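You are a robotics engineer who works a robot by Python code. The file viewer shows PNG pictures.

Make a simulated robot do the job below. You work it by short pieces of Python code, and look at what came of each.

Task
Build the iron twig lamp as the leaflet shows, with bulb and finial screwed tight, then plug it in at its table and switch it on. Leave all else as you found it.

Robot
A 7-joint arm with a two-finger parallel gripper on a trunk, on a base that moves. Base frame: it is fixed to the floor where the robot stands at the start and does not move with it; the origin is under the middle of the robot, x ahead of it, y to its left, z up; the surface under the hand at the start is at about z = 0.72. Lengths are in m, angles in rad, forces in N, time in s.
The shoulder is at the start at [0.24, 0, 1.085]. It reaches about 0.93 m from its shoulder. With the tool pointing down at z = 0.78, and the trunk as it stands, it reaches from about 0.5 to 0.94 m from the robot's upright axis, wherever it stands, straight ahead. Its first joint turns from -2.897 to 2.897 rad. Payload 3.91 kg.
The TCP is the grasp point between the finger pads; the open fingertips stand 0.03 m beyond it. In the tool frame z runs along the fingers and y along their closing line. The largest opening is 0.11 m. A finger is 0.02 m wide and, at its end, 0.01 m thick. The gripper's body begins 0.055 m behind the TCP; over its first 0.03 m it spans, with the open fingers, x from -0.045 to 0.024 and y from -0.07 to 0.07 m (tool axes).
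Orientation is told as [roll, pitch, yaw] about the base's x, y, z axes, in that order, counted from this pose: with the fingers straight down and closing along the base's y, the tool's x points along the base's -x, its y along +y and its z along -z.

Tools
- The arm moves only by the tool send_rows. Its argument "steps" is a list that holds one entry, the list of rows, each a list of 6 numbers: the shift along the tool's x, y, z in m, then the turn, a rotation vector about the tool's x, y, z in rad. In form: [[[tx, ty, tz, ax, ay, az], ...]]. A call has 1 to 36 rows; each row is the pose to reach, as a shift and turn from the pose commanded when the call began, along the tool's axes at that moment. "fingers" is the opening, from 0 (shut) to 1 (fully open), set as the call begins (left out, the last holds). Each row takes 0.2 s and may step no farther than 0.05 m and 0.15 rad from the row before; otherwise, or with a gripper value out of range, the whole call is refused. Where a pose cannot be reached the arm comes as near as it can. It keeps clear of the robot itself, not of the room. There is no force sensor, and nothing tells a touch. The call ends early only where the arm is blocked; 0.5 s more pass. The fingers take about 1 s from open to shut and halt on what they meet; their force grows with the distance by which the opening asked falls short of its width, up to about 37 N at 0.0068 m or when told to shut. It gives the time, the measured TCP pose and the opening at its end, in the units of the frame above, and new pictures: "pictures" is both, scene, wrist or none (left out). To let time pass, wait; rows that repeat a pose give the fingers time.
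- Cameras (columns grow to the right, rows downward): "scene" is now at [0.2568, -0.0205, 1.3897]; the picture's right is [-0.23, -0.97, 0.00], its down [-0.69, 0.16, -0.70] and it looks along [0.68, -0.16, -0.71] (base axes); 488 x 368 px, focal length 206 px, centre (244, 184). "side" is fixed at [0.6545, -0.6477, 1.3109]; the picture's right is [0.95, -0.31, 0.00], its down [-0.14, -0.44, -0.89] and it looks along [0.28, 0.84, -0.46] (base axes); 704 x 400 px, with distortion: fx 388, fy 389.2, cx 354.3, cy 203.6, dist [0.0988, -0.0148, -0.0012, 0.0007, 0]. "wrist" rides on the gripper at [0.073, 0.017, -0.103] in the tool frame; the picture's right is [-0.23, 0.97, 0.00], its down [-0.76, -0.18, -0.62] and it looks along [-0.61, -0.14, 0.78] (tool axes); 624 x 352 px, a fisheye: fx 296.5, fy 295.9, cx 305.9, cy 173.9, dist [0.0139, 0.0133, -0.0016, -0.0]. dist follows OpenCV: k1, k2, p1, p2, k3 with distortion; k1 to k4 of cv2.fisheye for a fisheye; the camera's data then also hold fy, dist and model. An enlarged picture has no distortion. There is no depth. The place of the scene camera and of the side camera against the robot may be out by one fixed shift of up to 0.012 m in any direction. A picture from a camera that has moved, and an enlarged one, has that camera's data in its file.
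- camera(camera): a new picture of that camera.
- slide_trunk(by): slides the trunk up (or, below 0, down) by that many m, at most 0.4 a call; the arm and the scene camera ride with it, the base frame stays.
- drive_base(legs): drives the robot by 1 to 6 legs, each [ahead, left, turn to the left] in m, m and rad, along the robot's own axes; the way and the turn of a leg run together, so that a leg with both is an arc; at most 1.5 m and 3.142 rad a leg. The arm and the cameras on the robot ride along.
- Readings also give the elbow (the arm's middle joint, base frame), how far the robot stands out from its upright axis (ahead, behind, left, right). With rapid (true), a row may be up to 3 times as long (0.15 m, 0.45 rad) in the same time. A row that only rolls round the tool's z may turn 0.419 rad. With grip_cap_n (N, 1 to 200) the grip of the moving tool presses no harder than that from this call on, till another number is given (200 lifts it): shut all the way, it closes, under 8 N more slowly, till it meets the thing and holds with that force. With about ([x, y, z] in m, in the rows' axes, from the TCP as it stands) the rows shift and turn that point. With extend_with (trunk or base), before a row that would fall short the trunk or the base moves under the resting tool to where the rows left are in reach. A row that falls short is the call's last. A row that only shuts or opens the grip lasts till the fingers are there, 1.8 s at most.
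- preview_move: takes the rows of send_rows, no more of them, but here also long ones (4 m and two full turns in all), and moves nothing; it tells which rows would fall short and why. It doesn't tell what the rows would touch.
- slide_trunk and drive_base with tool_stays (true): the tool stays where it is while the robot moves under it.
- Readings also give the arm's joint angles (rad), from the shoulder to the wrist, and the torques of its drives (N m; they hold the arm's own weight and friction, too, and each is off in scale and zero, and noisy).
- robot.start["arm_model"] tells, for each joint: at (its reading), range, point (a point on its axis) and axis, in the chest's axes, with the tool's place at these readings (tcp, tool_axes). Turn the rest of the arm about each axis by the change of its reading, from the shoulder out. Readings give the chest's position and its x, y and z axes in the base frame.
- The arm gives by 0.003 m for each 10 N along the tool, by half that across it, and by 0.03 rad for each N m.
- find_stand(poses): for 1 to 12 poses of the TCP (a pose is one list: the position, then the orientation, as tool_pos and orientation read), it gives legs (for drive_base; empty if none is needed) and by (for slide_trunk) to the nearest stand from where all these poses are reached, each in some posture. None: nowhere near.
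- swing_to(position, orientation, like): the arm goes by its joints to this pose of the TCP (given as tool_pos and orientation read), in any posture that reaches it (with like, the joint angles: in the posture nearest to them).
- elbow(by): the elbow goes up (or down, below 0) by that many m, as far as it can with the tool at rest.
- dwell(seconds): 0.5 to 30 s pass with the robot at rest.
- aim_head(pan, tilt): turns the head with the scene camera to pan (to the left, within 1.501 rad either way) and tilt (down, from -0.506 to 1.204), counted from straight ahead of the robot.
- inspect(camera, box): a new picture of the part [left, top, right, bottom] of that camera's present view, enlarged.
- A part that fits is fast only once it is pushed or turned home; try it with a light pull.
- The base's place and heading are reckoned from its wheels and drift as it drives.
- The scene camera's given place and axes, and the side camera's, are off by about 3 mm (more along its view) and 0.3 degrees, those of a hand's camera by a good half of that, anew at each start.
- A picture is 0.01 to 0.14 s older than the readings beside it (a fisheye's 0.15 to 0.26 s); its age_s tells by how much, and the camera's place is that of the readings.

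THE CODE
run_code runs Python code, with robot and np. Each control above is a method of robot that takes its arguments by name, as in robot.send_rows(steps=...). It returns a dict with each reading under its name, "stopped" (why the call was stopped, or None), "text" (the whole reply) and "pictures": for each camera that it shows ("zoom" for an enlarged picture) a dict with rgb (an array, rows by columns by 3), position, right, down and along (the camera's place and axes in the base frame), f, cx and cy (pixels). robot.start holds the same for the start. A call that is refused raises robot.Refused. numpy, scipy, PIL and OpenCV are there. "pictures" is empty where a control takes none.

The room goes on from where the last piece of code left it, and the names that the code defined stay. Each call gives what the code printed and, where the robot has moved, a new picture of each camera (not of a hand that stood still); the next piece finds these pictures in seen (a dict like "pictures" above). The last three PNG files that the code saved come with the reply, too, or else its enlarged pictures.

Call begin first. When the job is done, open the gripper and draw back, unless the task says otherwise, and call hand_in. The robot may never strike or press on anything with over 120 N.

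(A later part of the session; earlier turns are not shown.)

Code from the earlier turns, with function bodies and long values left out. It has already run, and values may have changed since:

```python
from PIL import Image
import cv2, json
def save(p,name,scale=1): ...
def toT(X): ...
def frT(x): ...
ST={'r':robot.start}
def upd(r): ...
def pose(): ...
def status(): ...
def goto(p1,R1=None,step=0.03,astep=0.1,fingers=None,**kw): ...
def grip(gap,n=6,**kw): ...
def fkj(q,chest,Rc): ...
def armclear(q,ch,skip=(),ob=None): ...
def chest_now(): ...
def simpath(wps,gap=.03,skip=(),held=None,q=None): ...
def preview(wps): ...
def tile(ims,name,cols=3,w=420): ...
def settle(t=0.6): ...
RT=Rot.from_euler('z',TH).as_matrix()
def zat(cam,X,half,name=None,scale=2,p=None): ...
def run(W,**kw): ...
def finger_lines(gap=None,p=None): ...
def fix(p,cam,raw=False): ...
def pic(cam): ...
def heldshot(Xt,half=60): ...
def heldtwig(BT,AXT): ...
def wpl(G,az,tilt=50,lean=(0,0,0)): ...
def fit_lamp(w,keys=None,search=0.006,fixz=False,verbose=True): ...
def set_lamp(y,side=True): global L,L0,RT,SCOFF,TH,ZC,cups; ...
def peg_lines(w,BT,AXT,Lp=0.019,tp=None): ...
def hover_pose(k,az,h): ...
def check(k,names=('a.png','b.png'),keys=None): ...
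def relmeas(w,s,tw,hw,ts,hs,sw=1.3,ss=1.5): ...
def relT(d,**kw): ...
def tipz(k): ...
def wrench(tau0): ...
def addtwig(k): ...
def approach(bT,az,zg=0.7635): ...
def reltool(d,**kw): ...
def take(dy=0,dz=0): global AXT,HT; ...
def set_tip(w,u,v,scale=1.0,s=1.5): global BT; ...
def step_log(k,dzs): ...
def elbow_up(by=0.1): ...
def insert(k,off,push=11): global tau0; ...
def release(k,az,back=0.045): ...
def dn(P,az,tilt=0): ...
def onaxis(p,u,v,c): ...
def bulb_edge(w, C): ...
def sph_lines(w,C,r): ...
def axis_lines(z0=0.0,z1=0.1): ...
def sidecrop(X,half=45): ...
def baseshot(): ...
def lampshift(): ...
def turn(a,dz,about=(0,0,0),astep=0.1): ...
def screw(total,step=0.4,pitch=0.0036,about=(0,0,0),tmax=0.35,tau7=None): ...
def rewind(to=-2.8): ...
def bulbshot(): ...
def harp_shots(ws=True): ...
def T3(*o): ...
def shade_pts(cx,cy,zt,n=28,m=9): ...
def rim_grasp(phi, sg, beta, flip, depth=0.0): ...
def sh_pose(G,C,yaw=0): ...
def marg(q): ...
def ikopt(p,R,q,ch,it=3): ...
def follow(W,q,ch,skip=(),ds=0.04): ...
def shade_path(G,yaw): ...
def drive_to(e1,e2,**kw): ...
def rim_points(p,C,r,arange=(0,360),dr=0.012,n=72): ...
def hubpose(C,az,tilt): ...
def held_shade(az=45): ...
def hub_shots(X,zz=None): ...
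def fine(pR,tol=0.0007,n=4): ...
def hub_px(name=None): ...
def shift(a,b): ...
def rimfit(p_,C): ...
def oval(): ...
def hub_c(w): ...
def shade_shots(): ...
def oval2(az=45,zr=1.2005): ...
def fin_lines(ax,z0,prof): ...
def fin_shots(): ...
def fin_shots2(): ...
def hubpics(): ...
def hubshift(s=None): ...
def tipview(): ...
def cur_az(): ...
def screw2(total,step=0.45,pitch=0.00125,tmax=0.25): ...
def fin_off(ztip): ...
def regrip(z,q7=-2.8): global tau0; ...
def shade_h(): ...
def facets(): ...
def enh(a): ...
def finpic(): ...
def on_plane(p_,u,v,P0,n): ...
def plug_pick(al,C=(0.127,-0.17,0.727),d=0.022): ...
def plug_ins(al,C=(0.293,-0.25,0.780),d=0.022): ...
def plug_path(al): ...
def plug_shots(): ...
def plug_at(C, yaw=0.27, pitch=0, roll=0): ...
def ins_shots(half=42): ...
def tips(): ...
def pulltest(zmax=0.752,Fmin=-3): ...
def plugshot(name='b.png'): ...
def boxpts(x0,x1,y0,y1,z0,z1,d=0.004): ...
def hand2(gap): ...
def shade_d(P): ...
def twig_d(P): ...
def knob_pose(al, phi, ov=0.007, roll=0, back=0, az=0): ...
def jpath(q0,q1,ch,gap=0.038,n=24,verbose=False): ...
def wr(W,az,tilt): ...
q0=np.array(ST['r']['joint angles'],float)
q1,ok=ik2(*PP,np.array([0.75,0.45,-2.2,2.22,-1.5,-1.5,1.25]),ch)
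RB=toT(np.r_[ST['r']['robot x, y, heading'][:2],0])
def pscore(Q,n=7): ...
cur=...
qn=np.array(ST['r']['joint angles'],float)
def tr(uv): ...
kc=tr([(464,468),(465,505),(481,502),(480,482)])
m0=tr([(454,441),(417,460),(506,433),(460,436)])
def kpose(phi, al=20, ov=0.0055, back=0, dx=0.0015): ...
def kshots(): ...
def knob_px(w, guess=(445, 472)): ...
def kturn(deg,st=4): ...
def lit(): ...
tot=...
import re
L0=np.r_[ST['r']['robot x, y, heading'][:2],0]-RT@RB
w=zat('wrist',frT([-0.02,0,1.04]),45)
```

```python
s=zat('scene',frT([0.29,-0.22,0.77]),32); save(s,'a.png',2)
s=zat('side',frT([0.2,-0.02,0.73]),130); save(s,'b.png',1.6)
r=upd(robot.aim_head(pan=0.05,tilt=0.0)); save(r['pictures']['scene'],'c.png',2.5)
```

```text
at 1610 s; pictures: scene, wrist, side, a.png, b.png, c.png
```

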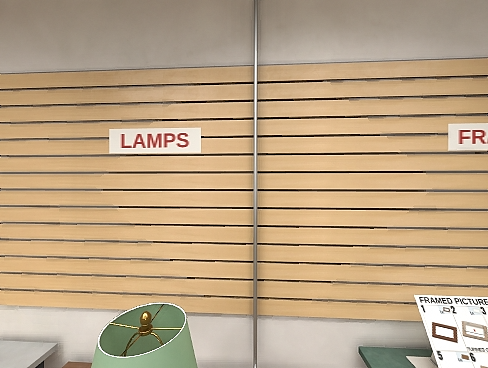

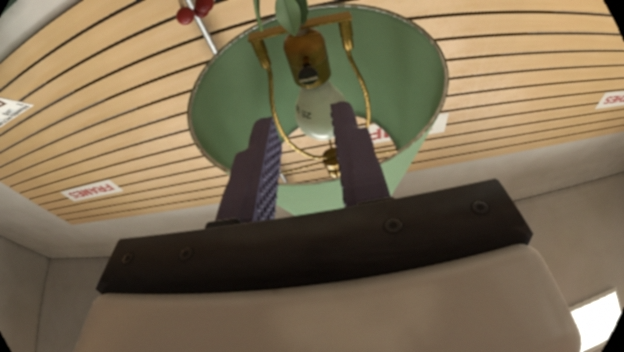

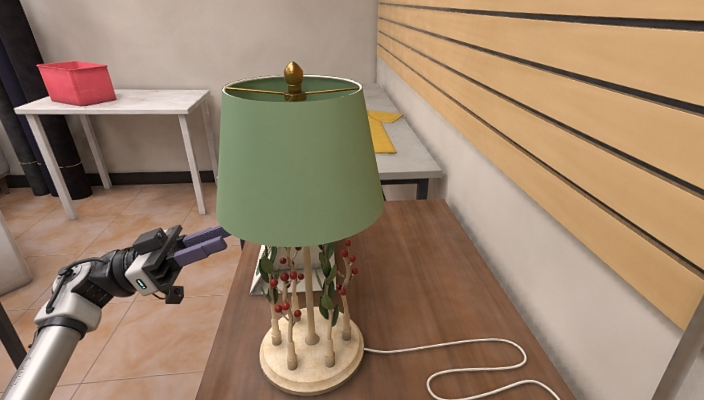

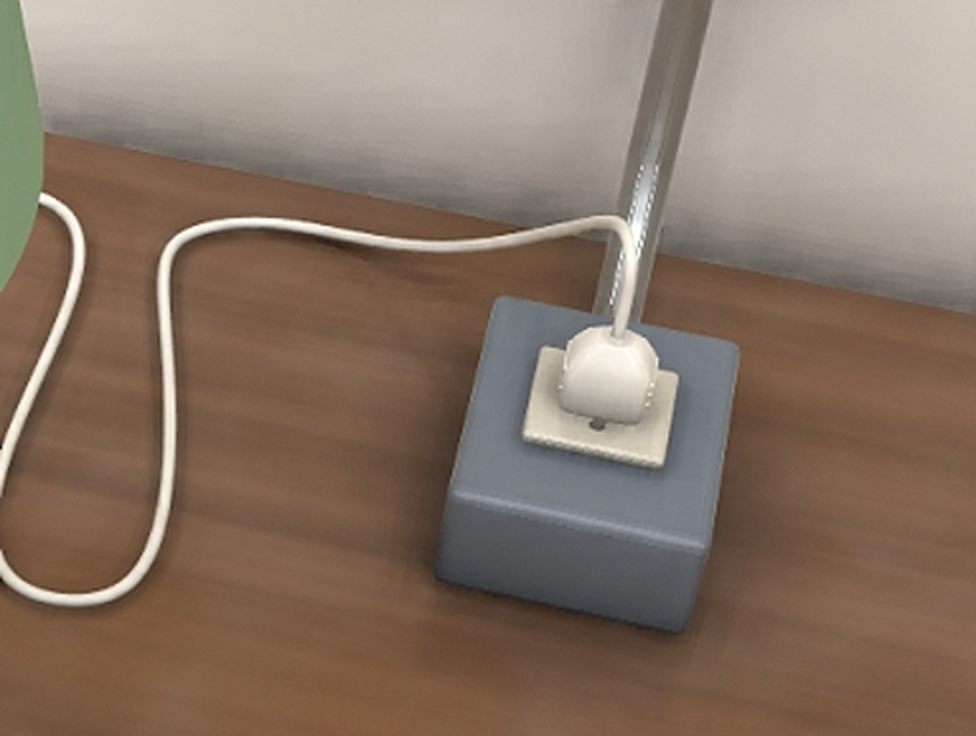

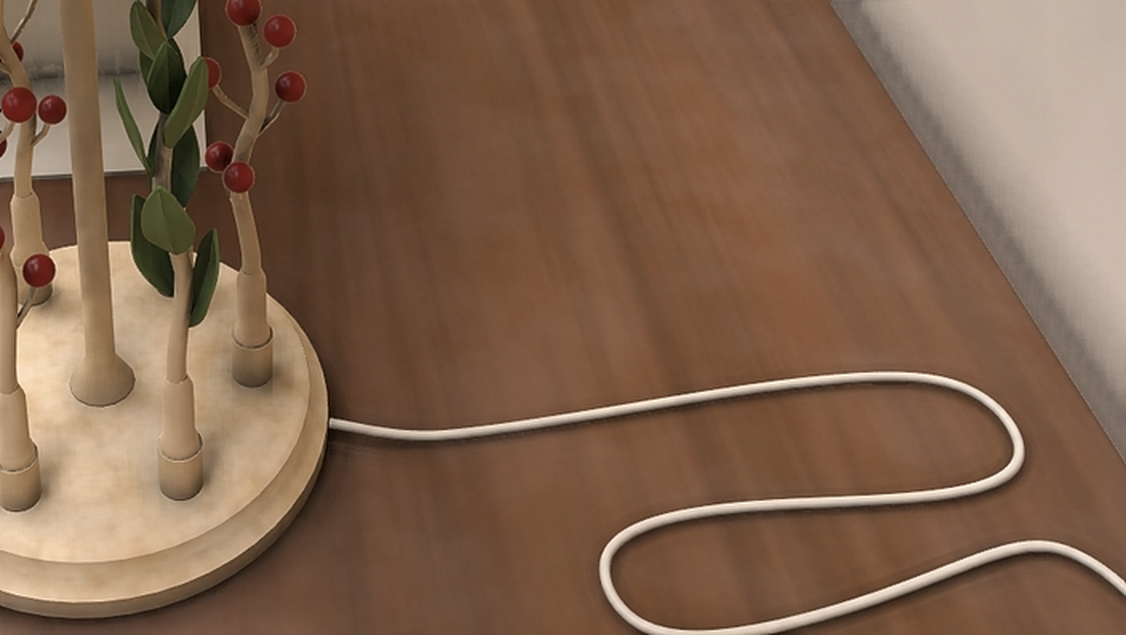

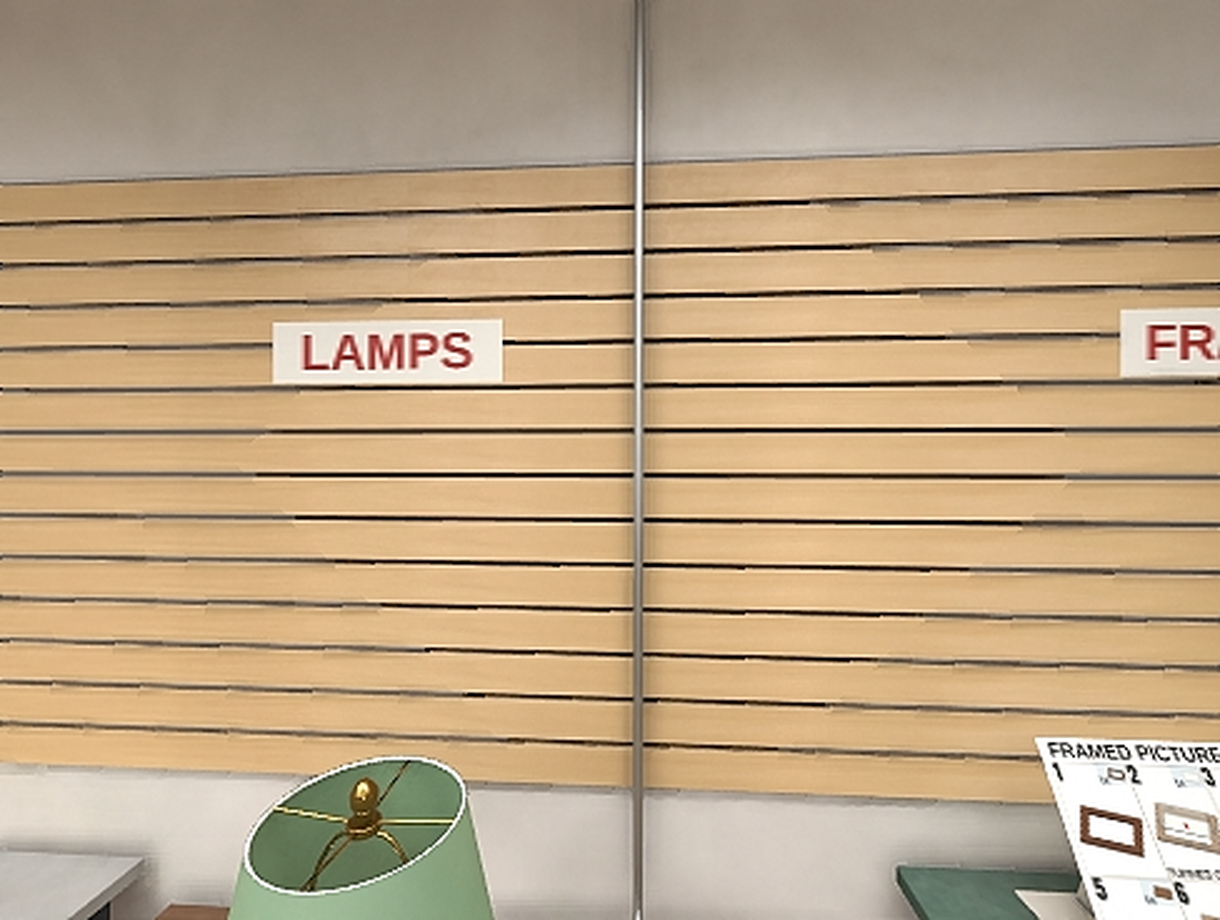

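```python
r=upd(robot.aim_head(pan=0.7,tilt=0.62))
s=zat('scene',frT([-0.065,0.38,0.86]),62); save(s,'a.png',2.6)
import linecache
keys=sorted([k for k in linecache.cache if re.fullmatch(r'code\d+',k)],key=lambda k:int(k[4:]))
print(len(keys),keys[0],keys[-1])
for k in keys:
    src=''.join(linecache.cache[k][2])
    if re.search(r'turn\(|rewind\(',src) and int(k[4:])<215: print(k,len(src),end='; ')
```

```text
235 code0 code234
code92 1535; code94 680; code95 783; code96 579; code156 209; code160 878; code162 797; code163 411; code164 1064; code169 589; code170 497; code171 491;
at 1611 s; pictures: scene, wrist, side, a.png
```

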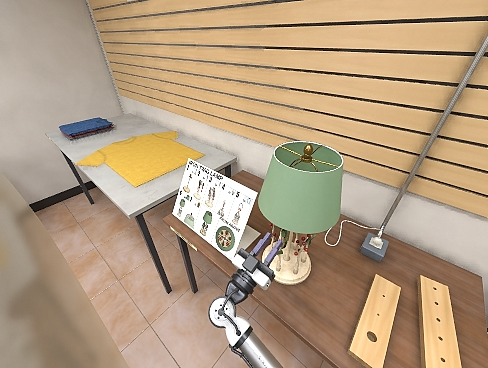

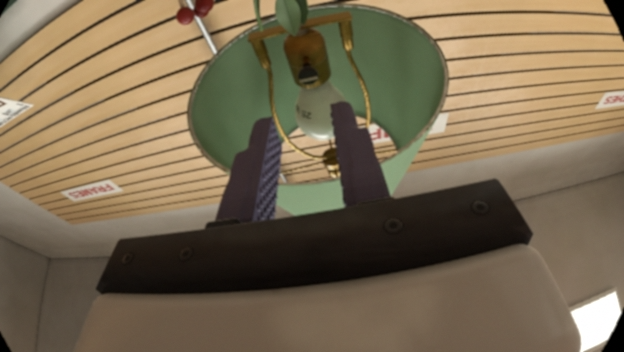

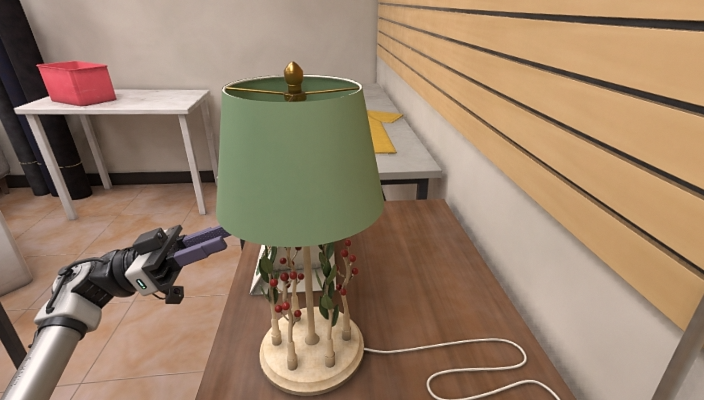

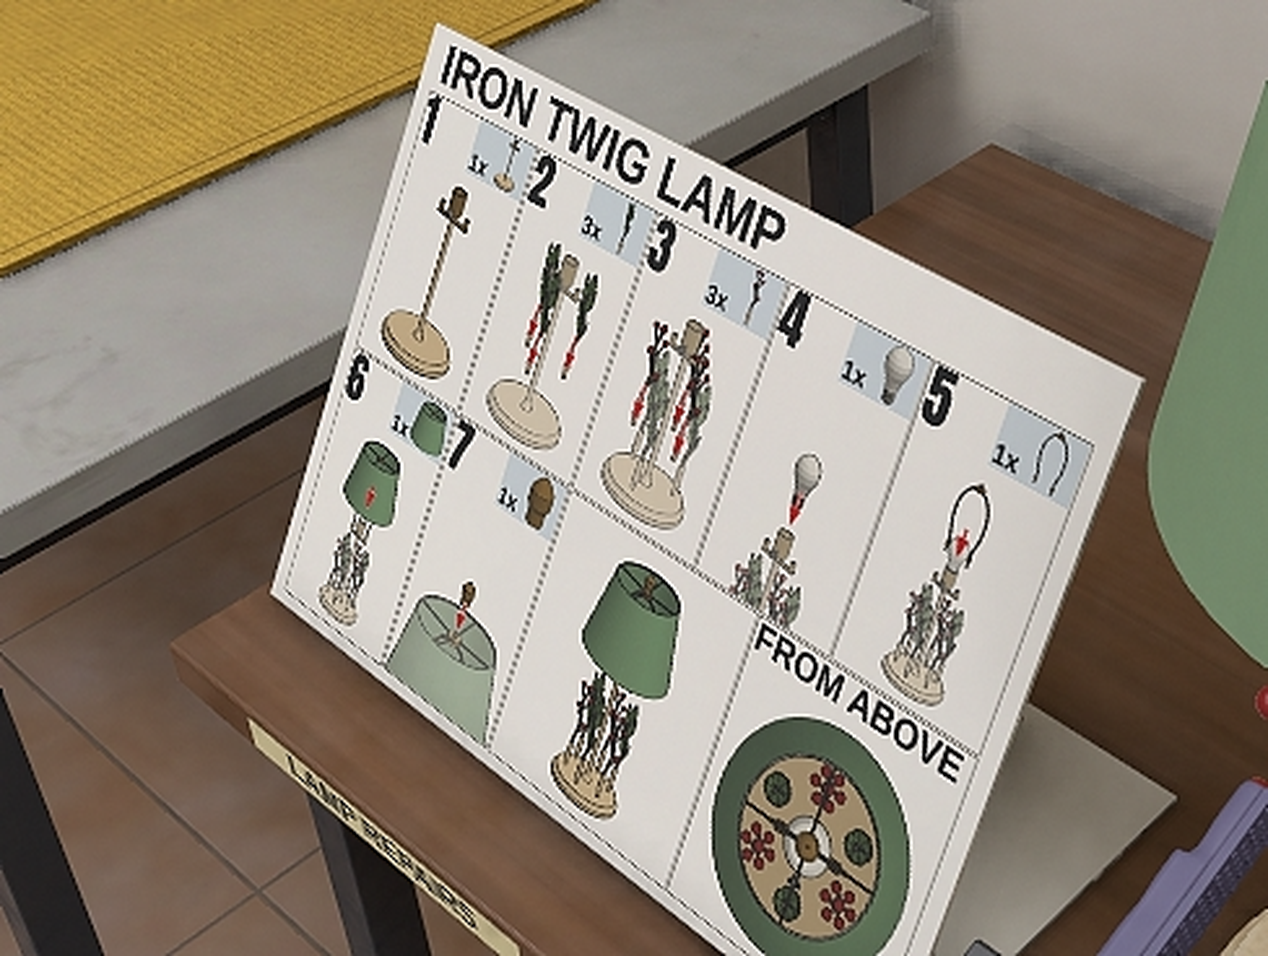

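```python
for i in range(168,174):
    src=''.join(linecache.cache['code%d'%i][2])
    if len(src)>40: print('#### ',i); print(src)
def kmeas(name=None):
    p,R=pose(); w=zat('wrist',p+R@[0,0,0.024],50); im=cv2.resize(w['rgb'],None,fx=1.5,fy=1.5,interpolation=cv2.INTER_CUBIC)
    if name: Image.fromarray(im).save(name)
    return w,im
r=upd(robot.aim_head(pan=0.3,tilt=0.75))
W=[kpose(28,back=0.05,ov=0.006,dx=0.001),kpose(28,ov=0.006,dx=0.001)]
simpath(W,0.028,skip=('sock',)); r=preview(W)
if 'every row is in reach' in r['text']:
    run(W,step=0.01,astep=0.08); w=kshots()
```

```text
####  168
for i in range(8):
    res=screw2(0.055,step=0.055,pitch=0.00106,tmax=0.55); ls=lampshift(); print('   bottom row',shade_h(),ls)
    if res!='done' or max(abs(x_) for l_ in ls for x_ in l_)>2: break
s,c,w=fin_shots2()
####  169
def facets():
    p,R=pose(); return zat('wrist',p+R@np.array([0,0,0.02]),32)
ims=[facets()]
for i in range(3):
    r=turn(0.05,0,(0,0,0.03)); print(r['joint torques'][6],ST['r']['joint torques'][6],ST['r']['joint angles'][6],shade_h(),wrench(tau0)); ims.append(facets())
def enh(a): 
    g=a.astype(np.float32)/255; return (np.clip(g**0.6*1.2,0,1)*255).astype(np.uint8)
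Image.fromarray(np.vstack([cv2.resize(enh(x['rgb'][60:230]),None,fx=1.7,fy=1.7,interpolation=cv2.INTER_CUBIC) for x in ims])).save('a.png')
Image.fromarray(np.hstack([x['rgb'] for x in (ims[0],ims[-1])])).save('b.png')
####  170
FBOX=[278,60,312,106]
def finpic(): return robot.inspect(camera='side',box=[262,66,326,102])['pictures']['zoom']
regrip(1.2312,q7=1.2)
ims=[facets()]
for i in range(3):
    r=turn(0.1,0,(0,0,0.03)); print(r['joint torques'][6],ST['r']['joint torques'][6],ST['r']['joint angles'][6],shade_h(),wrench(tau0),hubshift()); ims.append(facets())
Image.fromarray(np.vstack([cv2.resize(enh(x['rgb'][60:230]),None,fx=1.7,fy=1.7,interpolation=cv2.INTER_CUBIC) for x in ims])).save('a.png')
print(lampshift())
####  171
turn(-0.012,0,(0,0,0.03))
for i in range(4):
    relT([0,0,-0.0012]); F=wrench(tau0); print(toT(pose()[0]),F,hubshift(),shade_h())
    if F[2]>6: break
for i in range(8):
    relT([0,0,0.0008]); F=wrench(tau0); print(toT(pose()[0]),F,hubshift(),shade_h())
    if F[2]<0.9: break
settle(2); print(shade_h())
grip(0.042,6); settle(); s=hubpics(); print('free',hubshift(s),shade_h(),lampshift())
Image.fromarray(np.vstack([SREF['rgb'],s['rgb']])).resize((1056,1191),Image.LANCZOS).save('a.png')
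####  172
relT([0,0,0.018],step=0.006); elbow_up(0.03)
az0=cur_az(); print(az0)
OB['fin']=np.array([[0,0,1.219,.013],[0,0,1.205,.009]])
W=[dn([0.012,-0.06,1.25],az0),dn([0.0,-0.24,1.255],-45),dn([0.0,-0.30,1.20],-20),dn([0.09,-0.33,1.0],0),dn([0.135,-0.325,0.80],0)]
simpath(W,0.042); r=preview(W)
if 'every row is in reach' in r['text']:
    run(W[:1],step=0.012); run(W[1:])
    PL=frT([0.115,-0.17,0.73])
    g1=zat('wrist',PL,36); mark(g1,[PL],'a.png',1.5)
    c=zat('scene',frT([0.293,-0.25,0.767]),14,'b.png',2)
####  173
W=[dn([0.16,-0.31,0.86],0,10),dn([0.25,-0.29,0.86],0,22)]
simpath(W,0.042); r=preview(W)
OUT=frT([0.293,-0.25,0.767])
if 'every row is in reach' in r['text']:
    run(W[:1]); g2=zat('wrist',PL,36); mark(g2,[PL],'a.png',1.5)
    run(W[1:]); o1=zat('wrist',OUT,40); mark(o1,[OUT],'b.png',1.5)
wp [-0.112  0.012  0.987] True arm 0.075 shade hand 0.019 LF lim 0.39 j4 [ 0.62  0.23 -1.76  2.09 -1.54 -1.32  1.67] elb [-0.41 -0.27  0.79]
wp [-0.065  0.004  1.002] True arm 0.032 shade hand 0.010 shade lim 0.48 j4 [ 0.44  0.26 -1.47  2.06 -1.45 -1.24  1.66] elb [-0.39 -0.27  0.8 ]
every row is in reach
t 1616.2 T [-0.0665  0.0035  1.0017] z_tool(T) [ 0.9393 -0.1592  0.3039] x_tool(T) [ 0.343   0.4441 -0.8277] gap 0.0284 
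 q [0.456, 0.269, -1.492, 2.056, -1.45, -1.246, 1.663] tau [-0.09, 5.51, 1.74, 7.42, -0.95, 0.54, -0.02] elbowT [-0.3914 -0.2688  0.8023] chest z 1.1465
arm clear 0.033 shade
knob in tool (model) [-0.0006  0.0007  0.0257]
at 1616 s; pictures: scene, wrist, side, a.png, b.png
```

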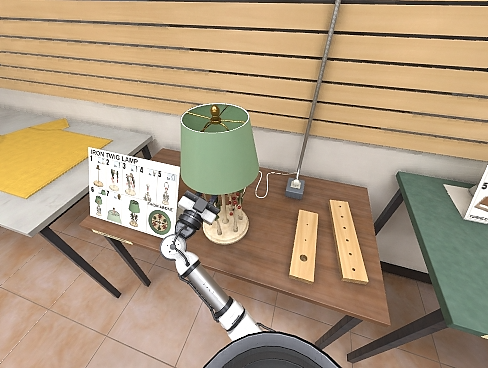

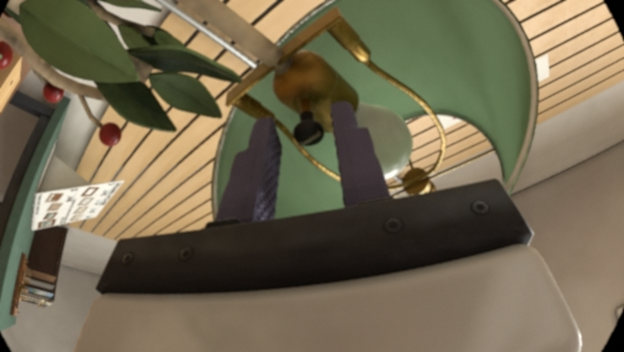

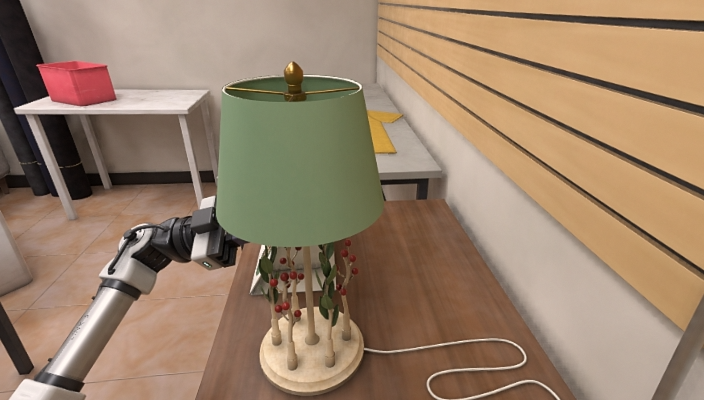

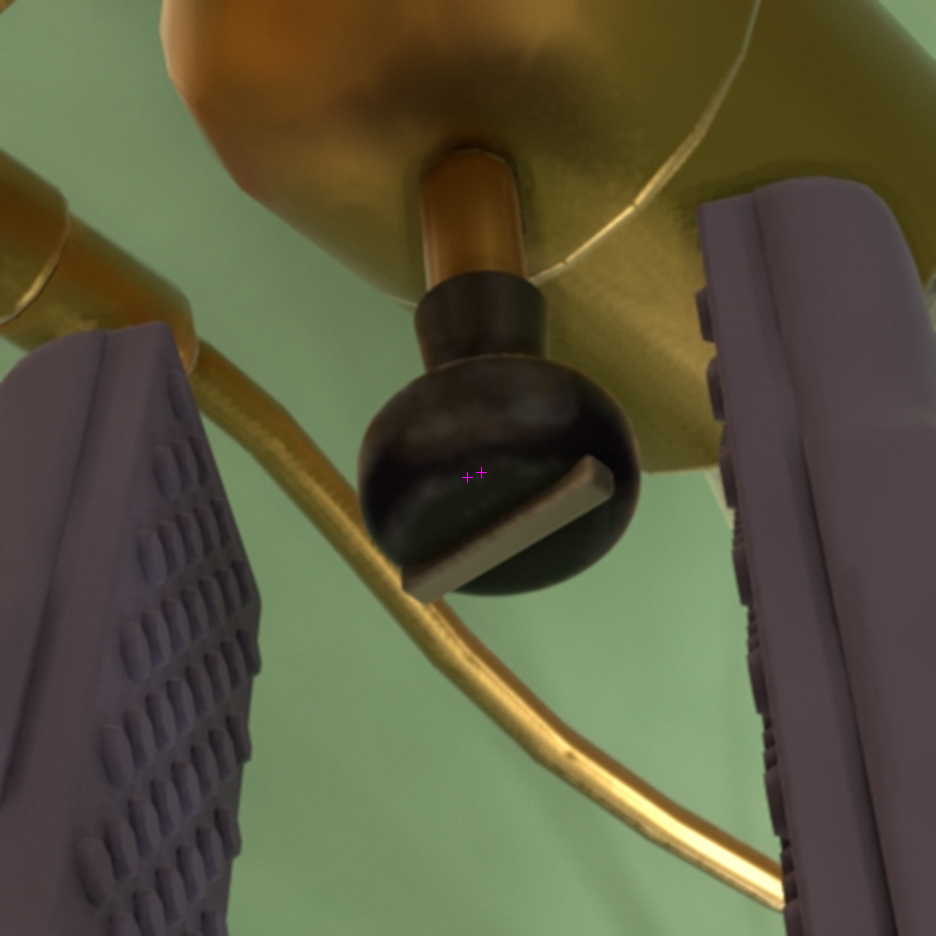

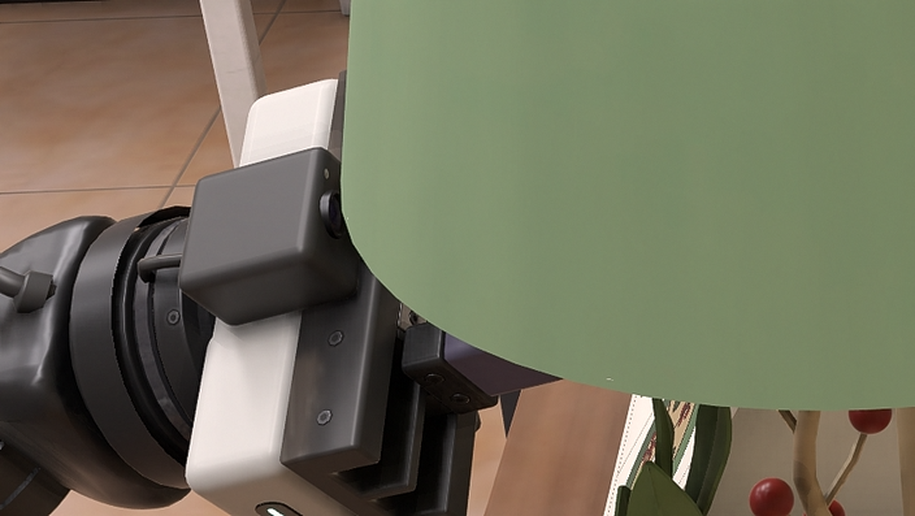

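```python
reltool([0,0.0014,0.001]); settle()
tau0=np.array(ST['r']['joint torques'])
grip(0.0,7,grip_cap_n=6); settle(); grip(0.0,3,grip_cap_n=10); settle(); print(ST['r']['finger_gap'])
def kview():
    p,R=pose(); return zat('wrist',p+R@[-0.012,0,0.035],75)['rgb']
ims=[kview()]
for i in range(4):
    kturn(-14); ims.append(kview())
grip(0.026,5); settle(); ims.append(kview())
tile(ims,'c.png',3,400)
kturn(52,st=5); w=kshots()
```

```text
0.0157
phi 13.8 knob pt [-0.0425 -0.0001  1.0096] gap 0.0157 tau7 0.03 F [7.5 5.7 4.4] None [(0, 0), (0, 0), (0, 0)]
phi -0.3 knob pt [-0.0426  0.0003  1.0101] gap 0.0157 tau7 0.03 F [6.8 4.4 7. ] None [(0, 0), (0, 0), (0, 0)]
phi -14.3 knob pt [-0.0422 -0.0012  1.0109] gap 0.0157 tau7 0.01 F [-1.5 -0.8 -1. ] None [(0, 0), (0, 0), (0, 0)]
phi -27.9 knob pt [-0.0419 -0.0003  1.0097] gap 0.0157 tau7 0.01 F [-9.5 -8.3 -0.6] None [(0, 0), (0, 0), (0, 0)]
phi 23.6 knob pt [-0.0417  0.0016  1.0092] gap 0.0255 tau7 -0.03 F [1.8 0.8 1.1] None [(0, 0), (0, 0), (0, 0)]
knob in tool (model) [-0.003  -0.0013  0.0238]
at 1635 s; pictures: scene, wrist, side, c.png, a.png, b.png
```

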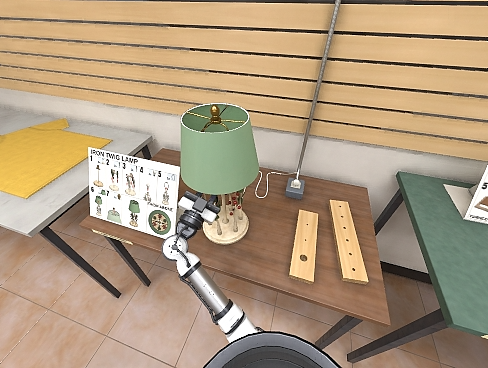

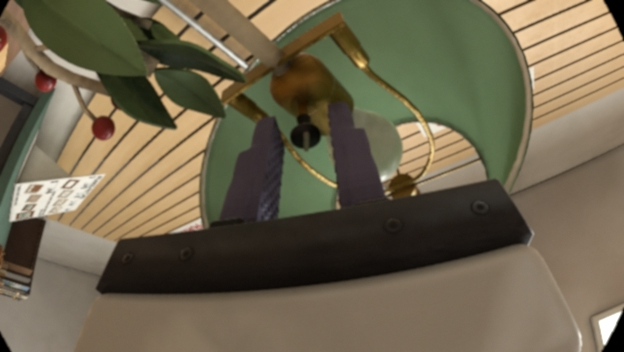

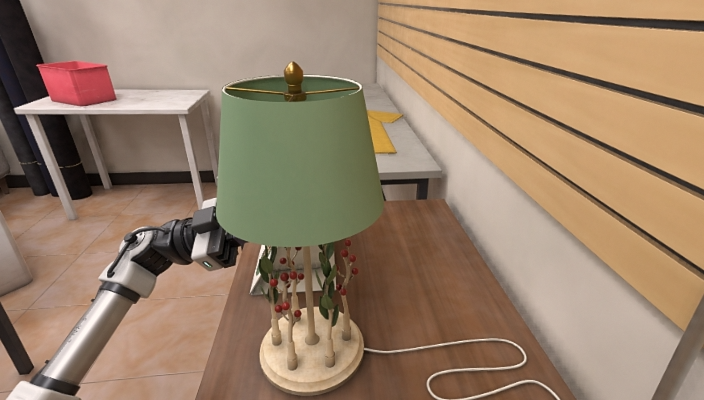

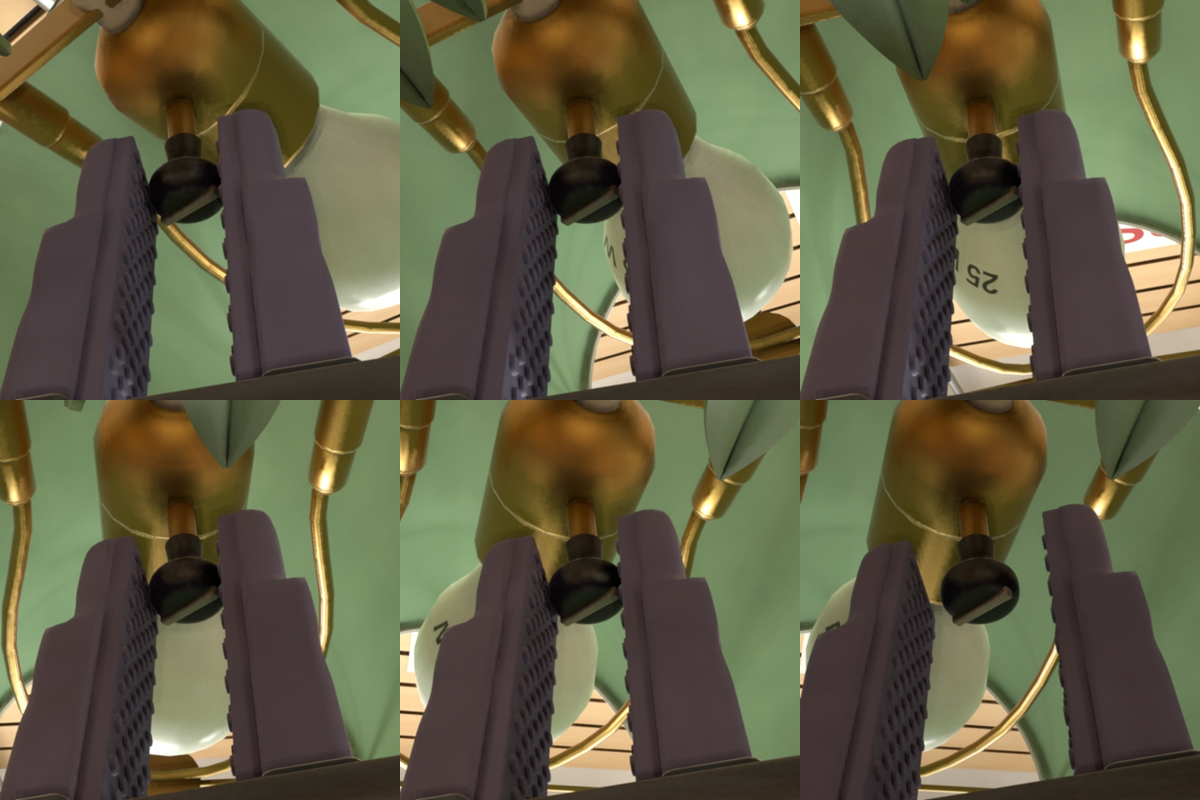

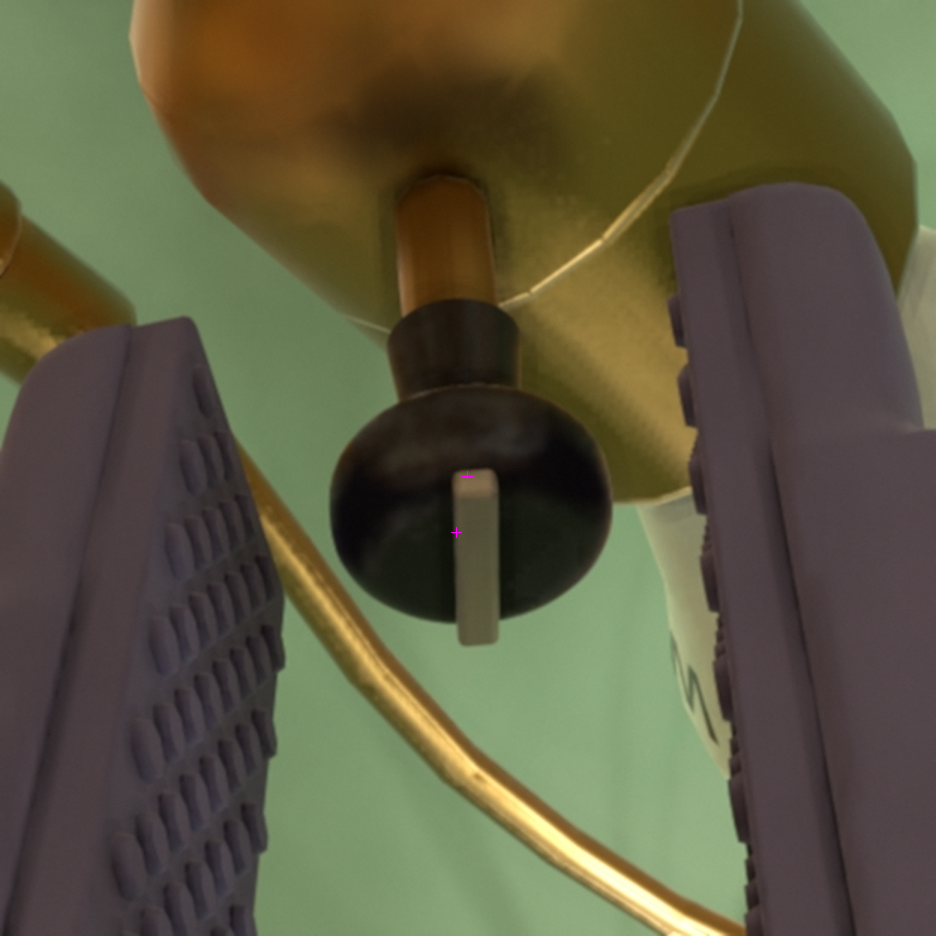

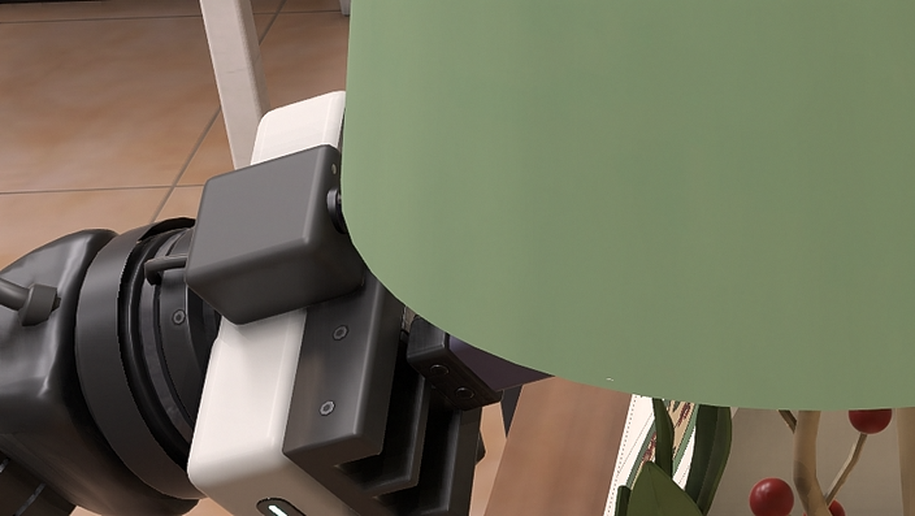

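```python
grip(0.0,7,grip_cap_n=6); settle(); grip(0.0,3,grip_cap_n=9); settle(); print(ST['r']['finger_gap'])
ims=[kview()]
for d in (-17,-17,-7,-7):
    kturn(d); ims.append(kview())
grip(0.026,5); settle(); ims.append(kview())
tile(ims,'c.png',3,400); w=kshots()
```

```text
0.0155
phi 7.0 knob pt [-0.0414 -0.0005  1.01  ] gap 0.0155 tau7 0.01 F [14.9  6.1  2.6] None [(0, 0), (0, 0), (0, 0)]
phi -10.2 knob pt [-0.0427  0.0003  1.0114] gap 0.0155 tau7 -0.01 F [ 4.4 -0.2 -1.3] None [(0, 0), (0, 0), (0, 0)]
phi -17.0 knob pt [-0.0427 -0.0002  1.0106] gap 0.0158 tau7 0.03 F [-2.9 -2.3 -1.4] None [(0, 0), (0, 0), (0, 0)]
phi -24.1 knob pt [-0.0411 -0.0004  1.0119] gap 0.0158 tau7 0.02 F [-5.7 -3.6  0. ] None [(0, 0), (0, 0), (0, 0)]
knob in tool (model) [-0.0007  0.0001  0.0227]
at 1649 s; pictures: scene, wrist, side, c.png, a.png, b.png
```

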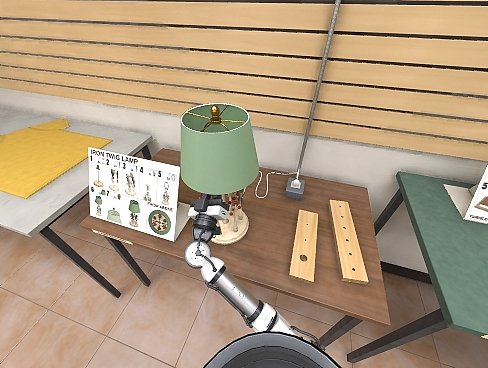

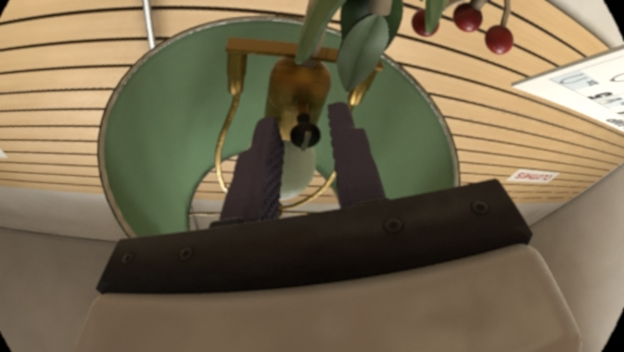

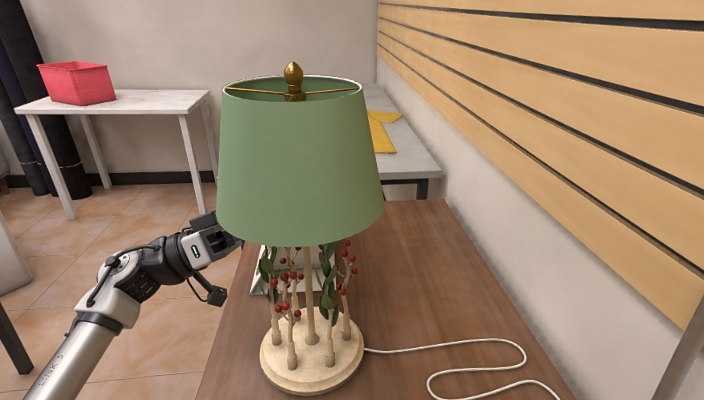

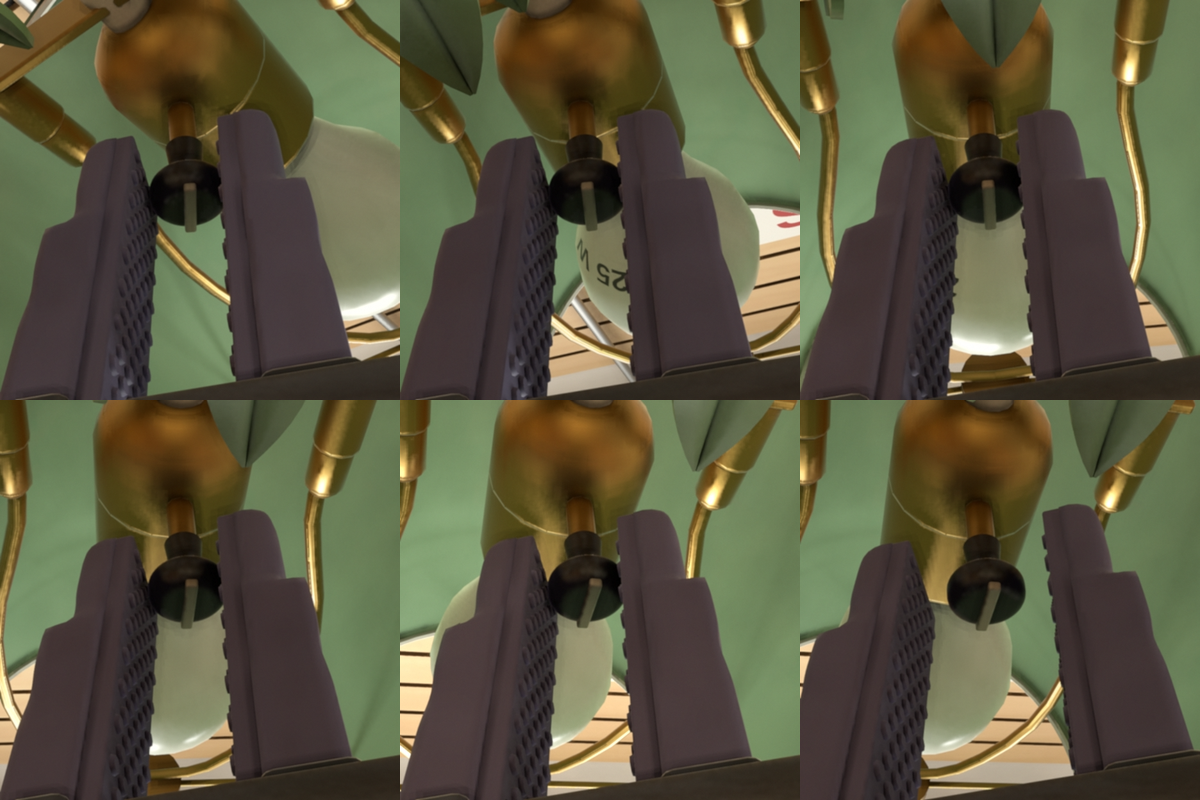

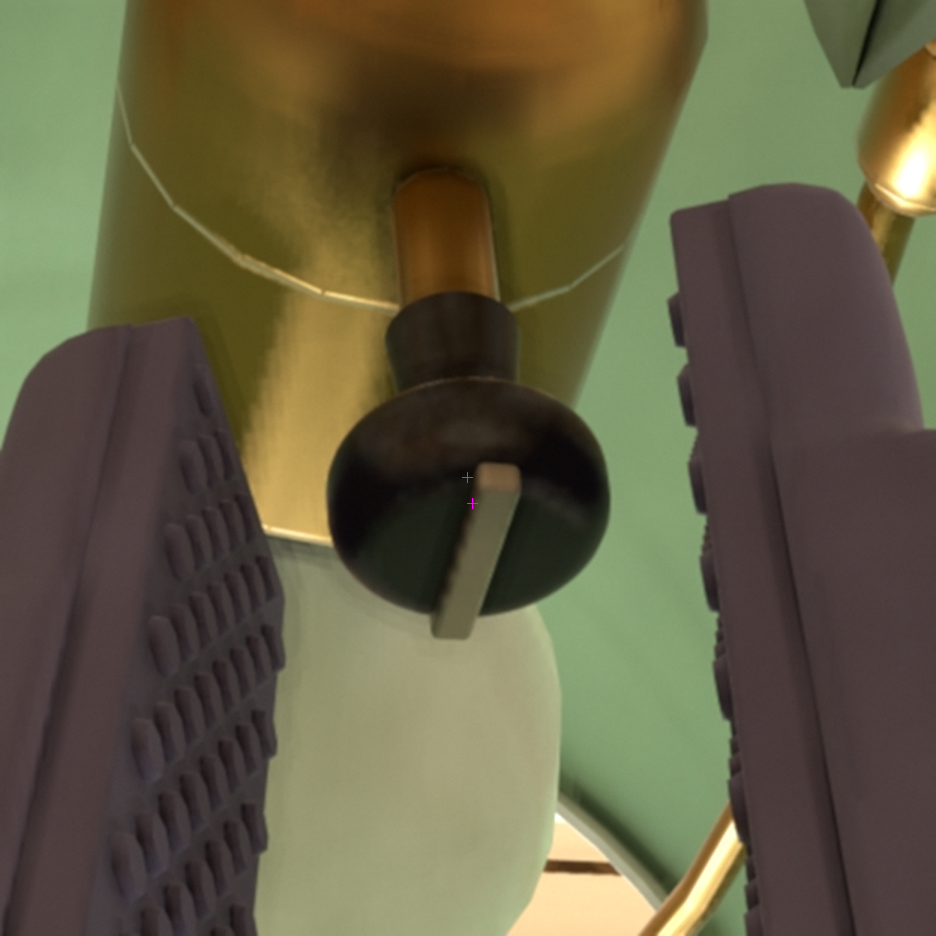

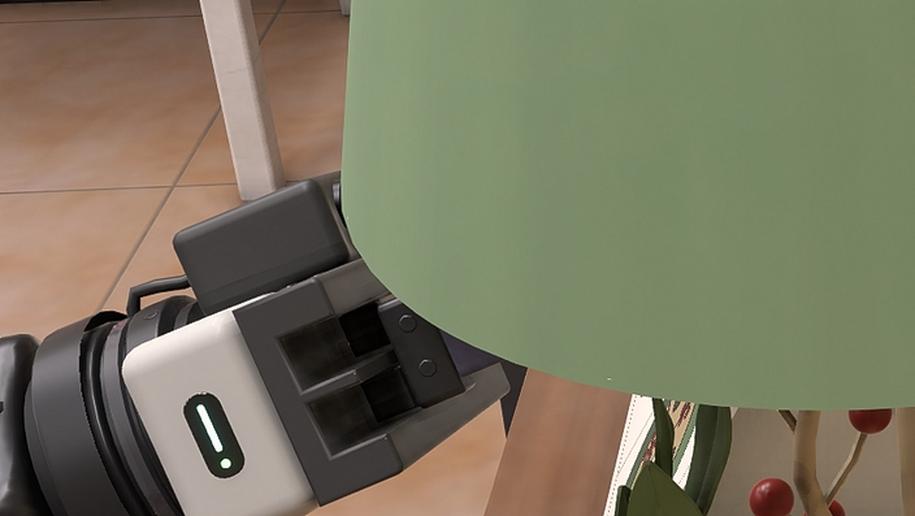

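```python
reltool([0,0,-0.05]); settle()
ch=chest_now()
QP=[qn+(cur-qn)*t for t in (0,.25,.5,.75,1)]+[cur+(q1-cur)*t for t in (.33,.66,1)]
WKNOB=[tuple(fkj(q,*ch)[:2]) for q in QP]; WKNOB_T=[(toT(p),R) for p,R in WKNOB]; Q_RIGHT=q0.copy(); Q_MID=qn.copy()
W=[kpose(0,back=0.10)]+WKNOB[::-1]
simpath(W,0.026); r=preview(W)
if 'every row is in reach' in r['text']:
    for p,R in W:
        r=goto(p,R,0.02,0.08); q=np.array(ST['r']['joint angles'],float); a=armclear(q,chest_now())
        if r['stopped'] or a[0]<0.04 or np.linalg.norm(pose()[0]-p)>0.01: print('halt',a); break
    settle(); status()
ims=[]
for pan,tilt in ((-1.0,0.35),(1.0,0.35),(-1.5,-0.1),(1.5,-0.1)):
    r=upd(robot.aim_head(pan=pan,tilt=tilt)); ims.append(cv2.resize(r['pictures']['scene']['rgb'],None,fx=1.5,fy=1.5,interpolation=cv2.INTER_CUBIC))
Image.fromarray(np.vstack([np.hstack(ims[:2][::-1]),np.hstack(ims[2:][::-1])])).save('a.png')
r=upd(robot.aim_head(pan=0.2,tilt=0.75))
```

```text
wp [-0.159 -0.     0.966] True arm 0.086 shade hand 0.022 LF lim 0.29 j3 [ 0.99  0.42 -2.27  2.21 -1.54 -1.35  1.29] elb [-0.4  -0.35  0.81]
wp [-0.208  0.     0.952] True arm 0.142 shade hand 0.061 shade lim 0.14 j3 [ 0.98  0.45 -2.42  2.22 -1.61 -1.5   1.29] elb [-0.4  -0.35  0.81]
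wp [-0.181 -0.066  0.951] True arm 0.148 shade hand 0.075 shade lim 0.14 j3 [ 1.09  0.45 -2.41  2.29 -1.52 -1.64  1.37] elb [-0.41 -0.37  0.81]
wp [-0.168 -0.13   0.949] True arm 0.134 shade hand 0.077 shade lim 0.15 j3 [ 1.21  0.44 -2.39  2.36 -1.44 -1.78  1.46] elb [-0.43 -0.37  0.81]
wp [-0.168 -0.191  0.947] True arm 0.131 shade hand 0.094 shade lim 0.10 j6 [ 1.33  0.43 -2.36  2.43 -1.37 -1.91  1.55] elb [-0.44 -0.38  0.81]
wp [-0.132 -0.204  0.922] True arm 0.133 shade hand 0.097 shade lim 0.14 j4 [ 1.38  0.6  -2.36  2.42 -1.14 -1.76  1.57] elb [-0.44 -0.43  0.83]
wp [-0.101 -0.221  0.901] True arm 0.138 shade hand 0.096 table lim 0.14 j4 [ 1.43  0.73 -2.32  2.42 -0.92 -1.59  1.55] elb [-0.44 -0.47  0.86]
wp [-0.074 -0.24   0.888] True arm 0.144 LFR hand 0.090 table lim 0.14 j4 [ 1.46  0.85 -2.25  2.42 -0.7  -1.44  1.49] elb [-0.44 -0.51  0.89]
wp [-0.052 -0.26   0.885] True arm 0.149 table hand 0.094 table lim 0.15 j4 [ 1.46  0.94 -2.15  2.41 -0.46 -1.32  1.4 ] elb [-0.43 -0.53  0.92]
every row is in reach
t 1662.7 T [-0.053  -0.2607  0.8857] z_tool(T) [ 0.9418 -0.1596 -0.2959] x_tool(T) [-0.2806  0.1116 -0.9533] gap 0.0259 
 q [1.414, 1.016, -2.154, 2.417, -0.45, -1.356, 1.475] tau [-0.04, 7.81, 5.42, 5.75, -1.09, 0.23, 0.04] elbowT [-0.4203 -0.545   0.9371] chest z 1.1457
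at 1674 s; pictures: scene, wrist, side, a.png
```

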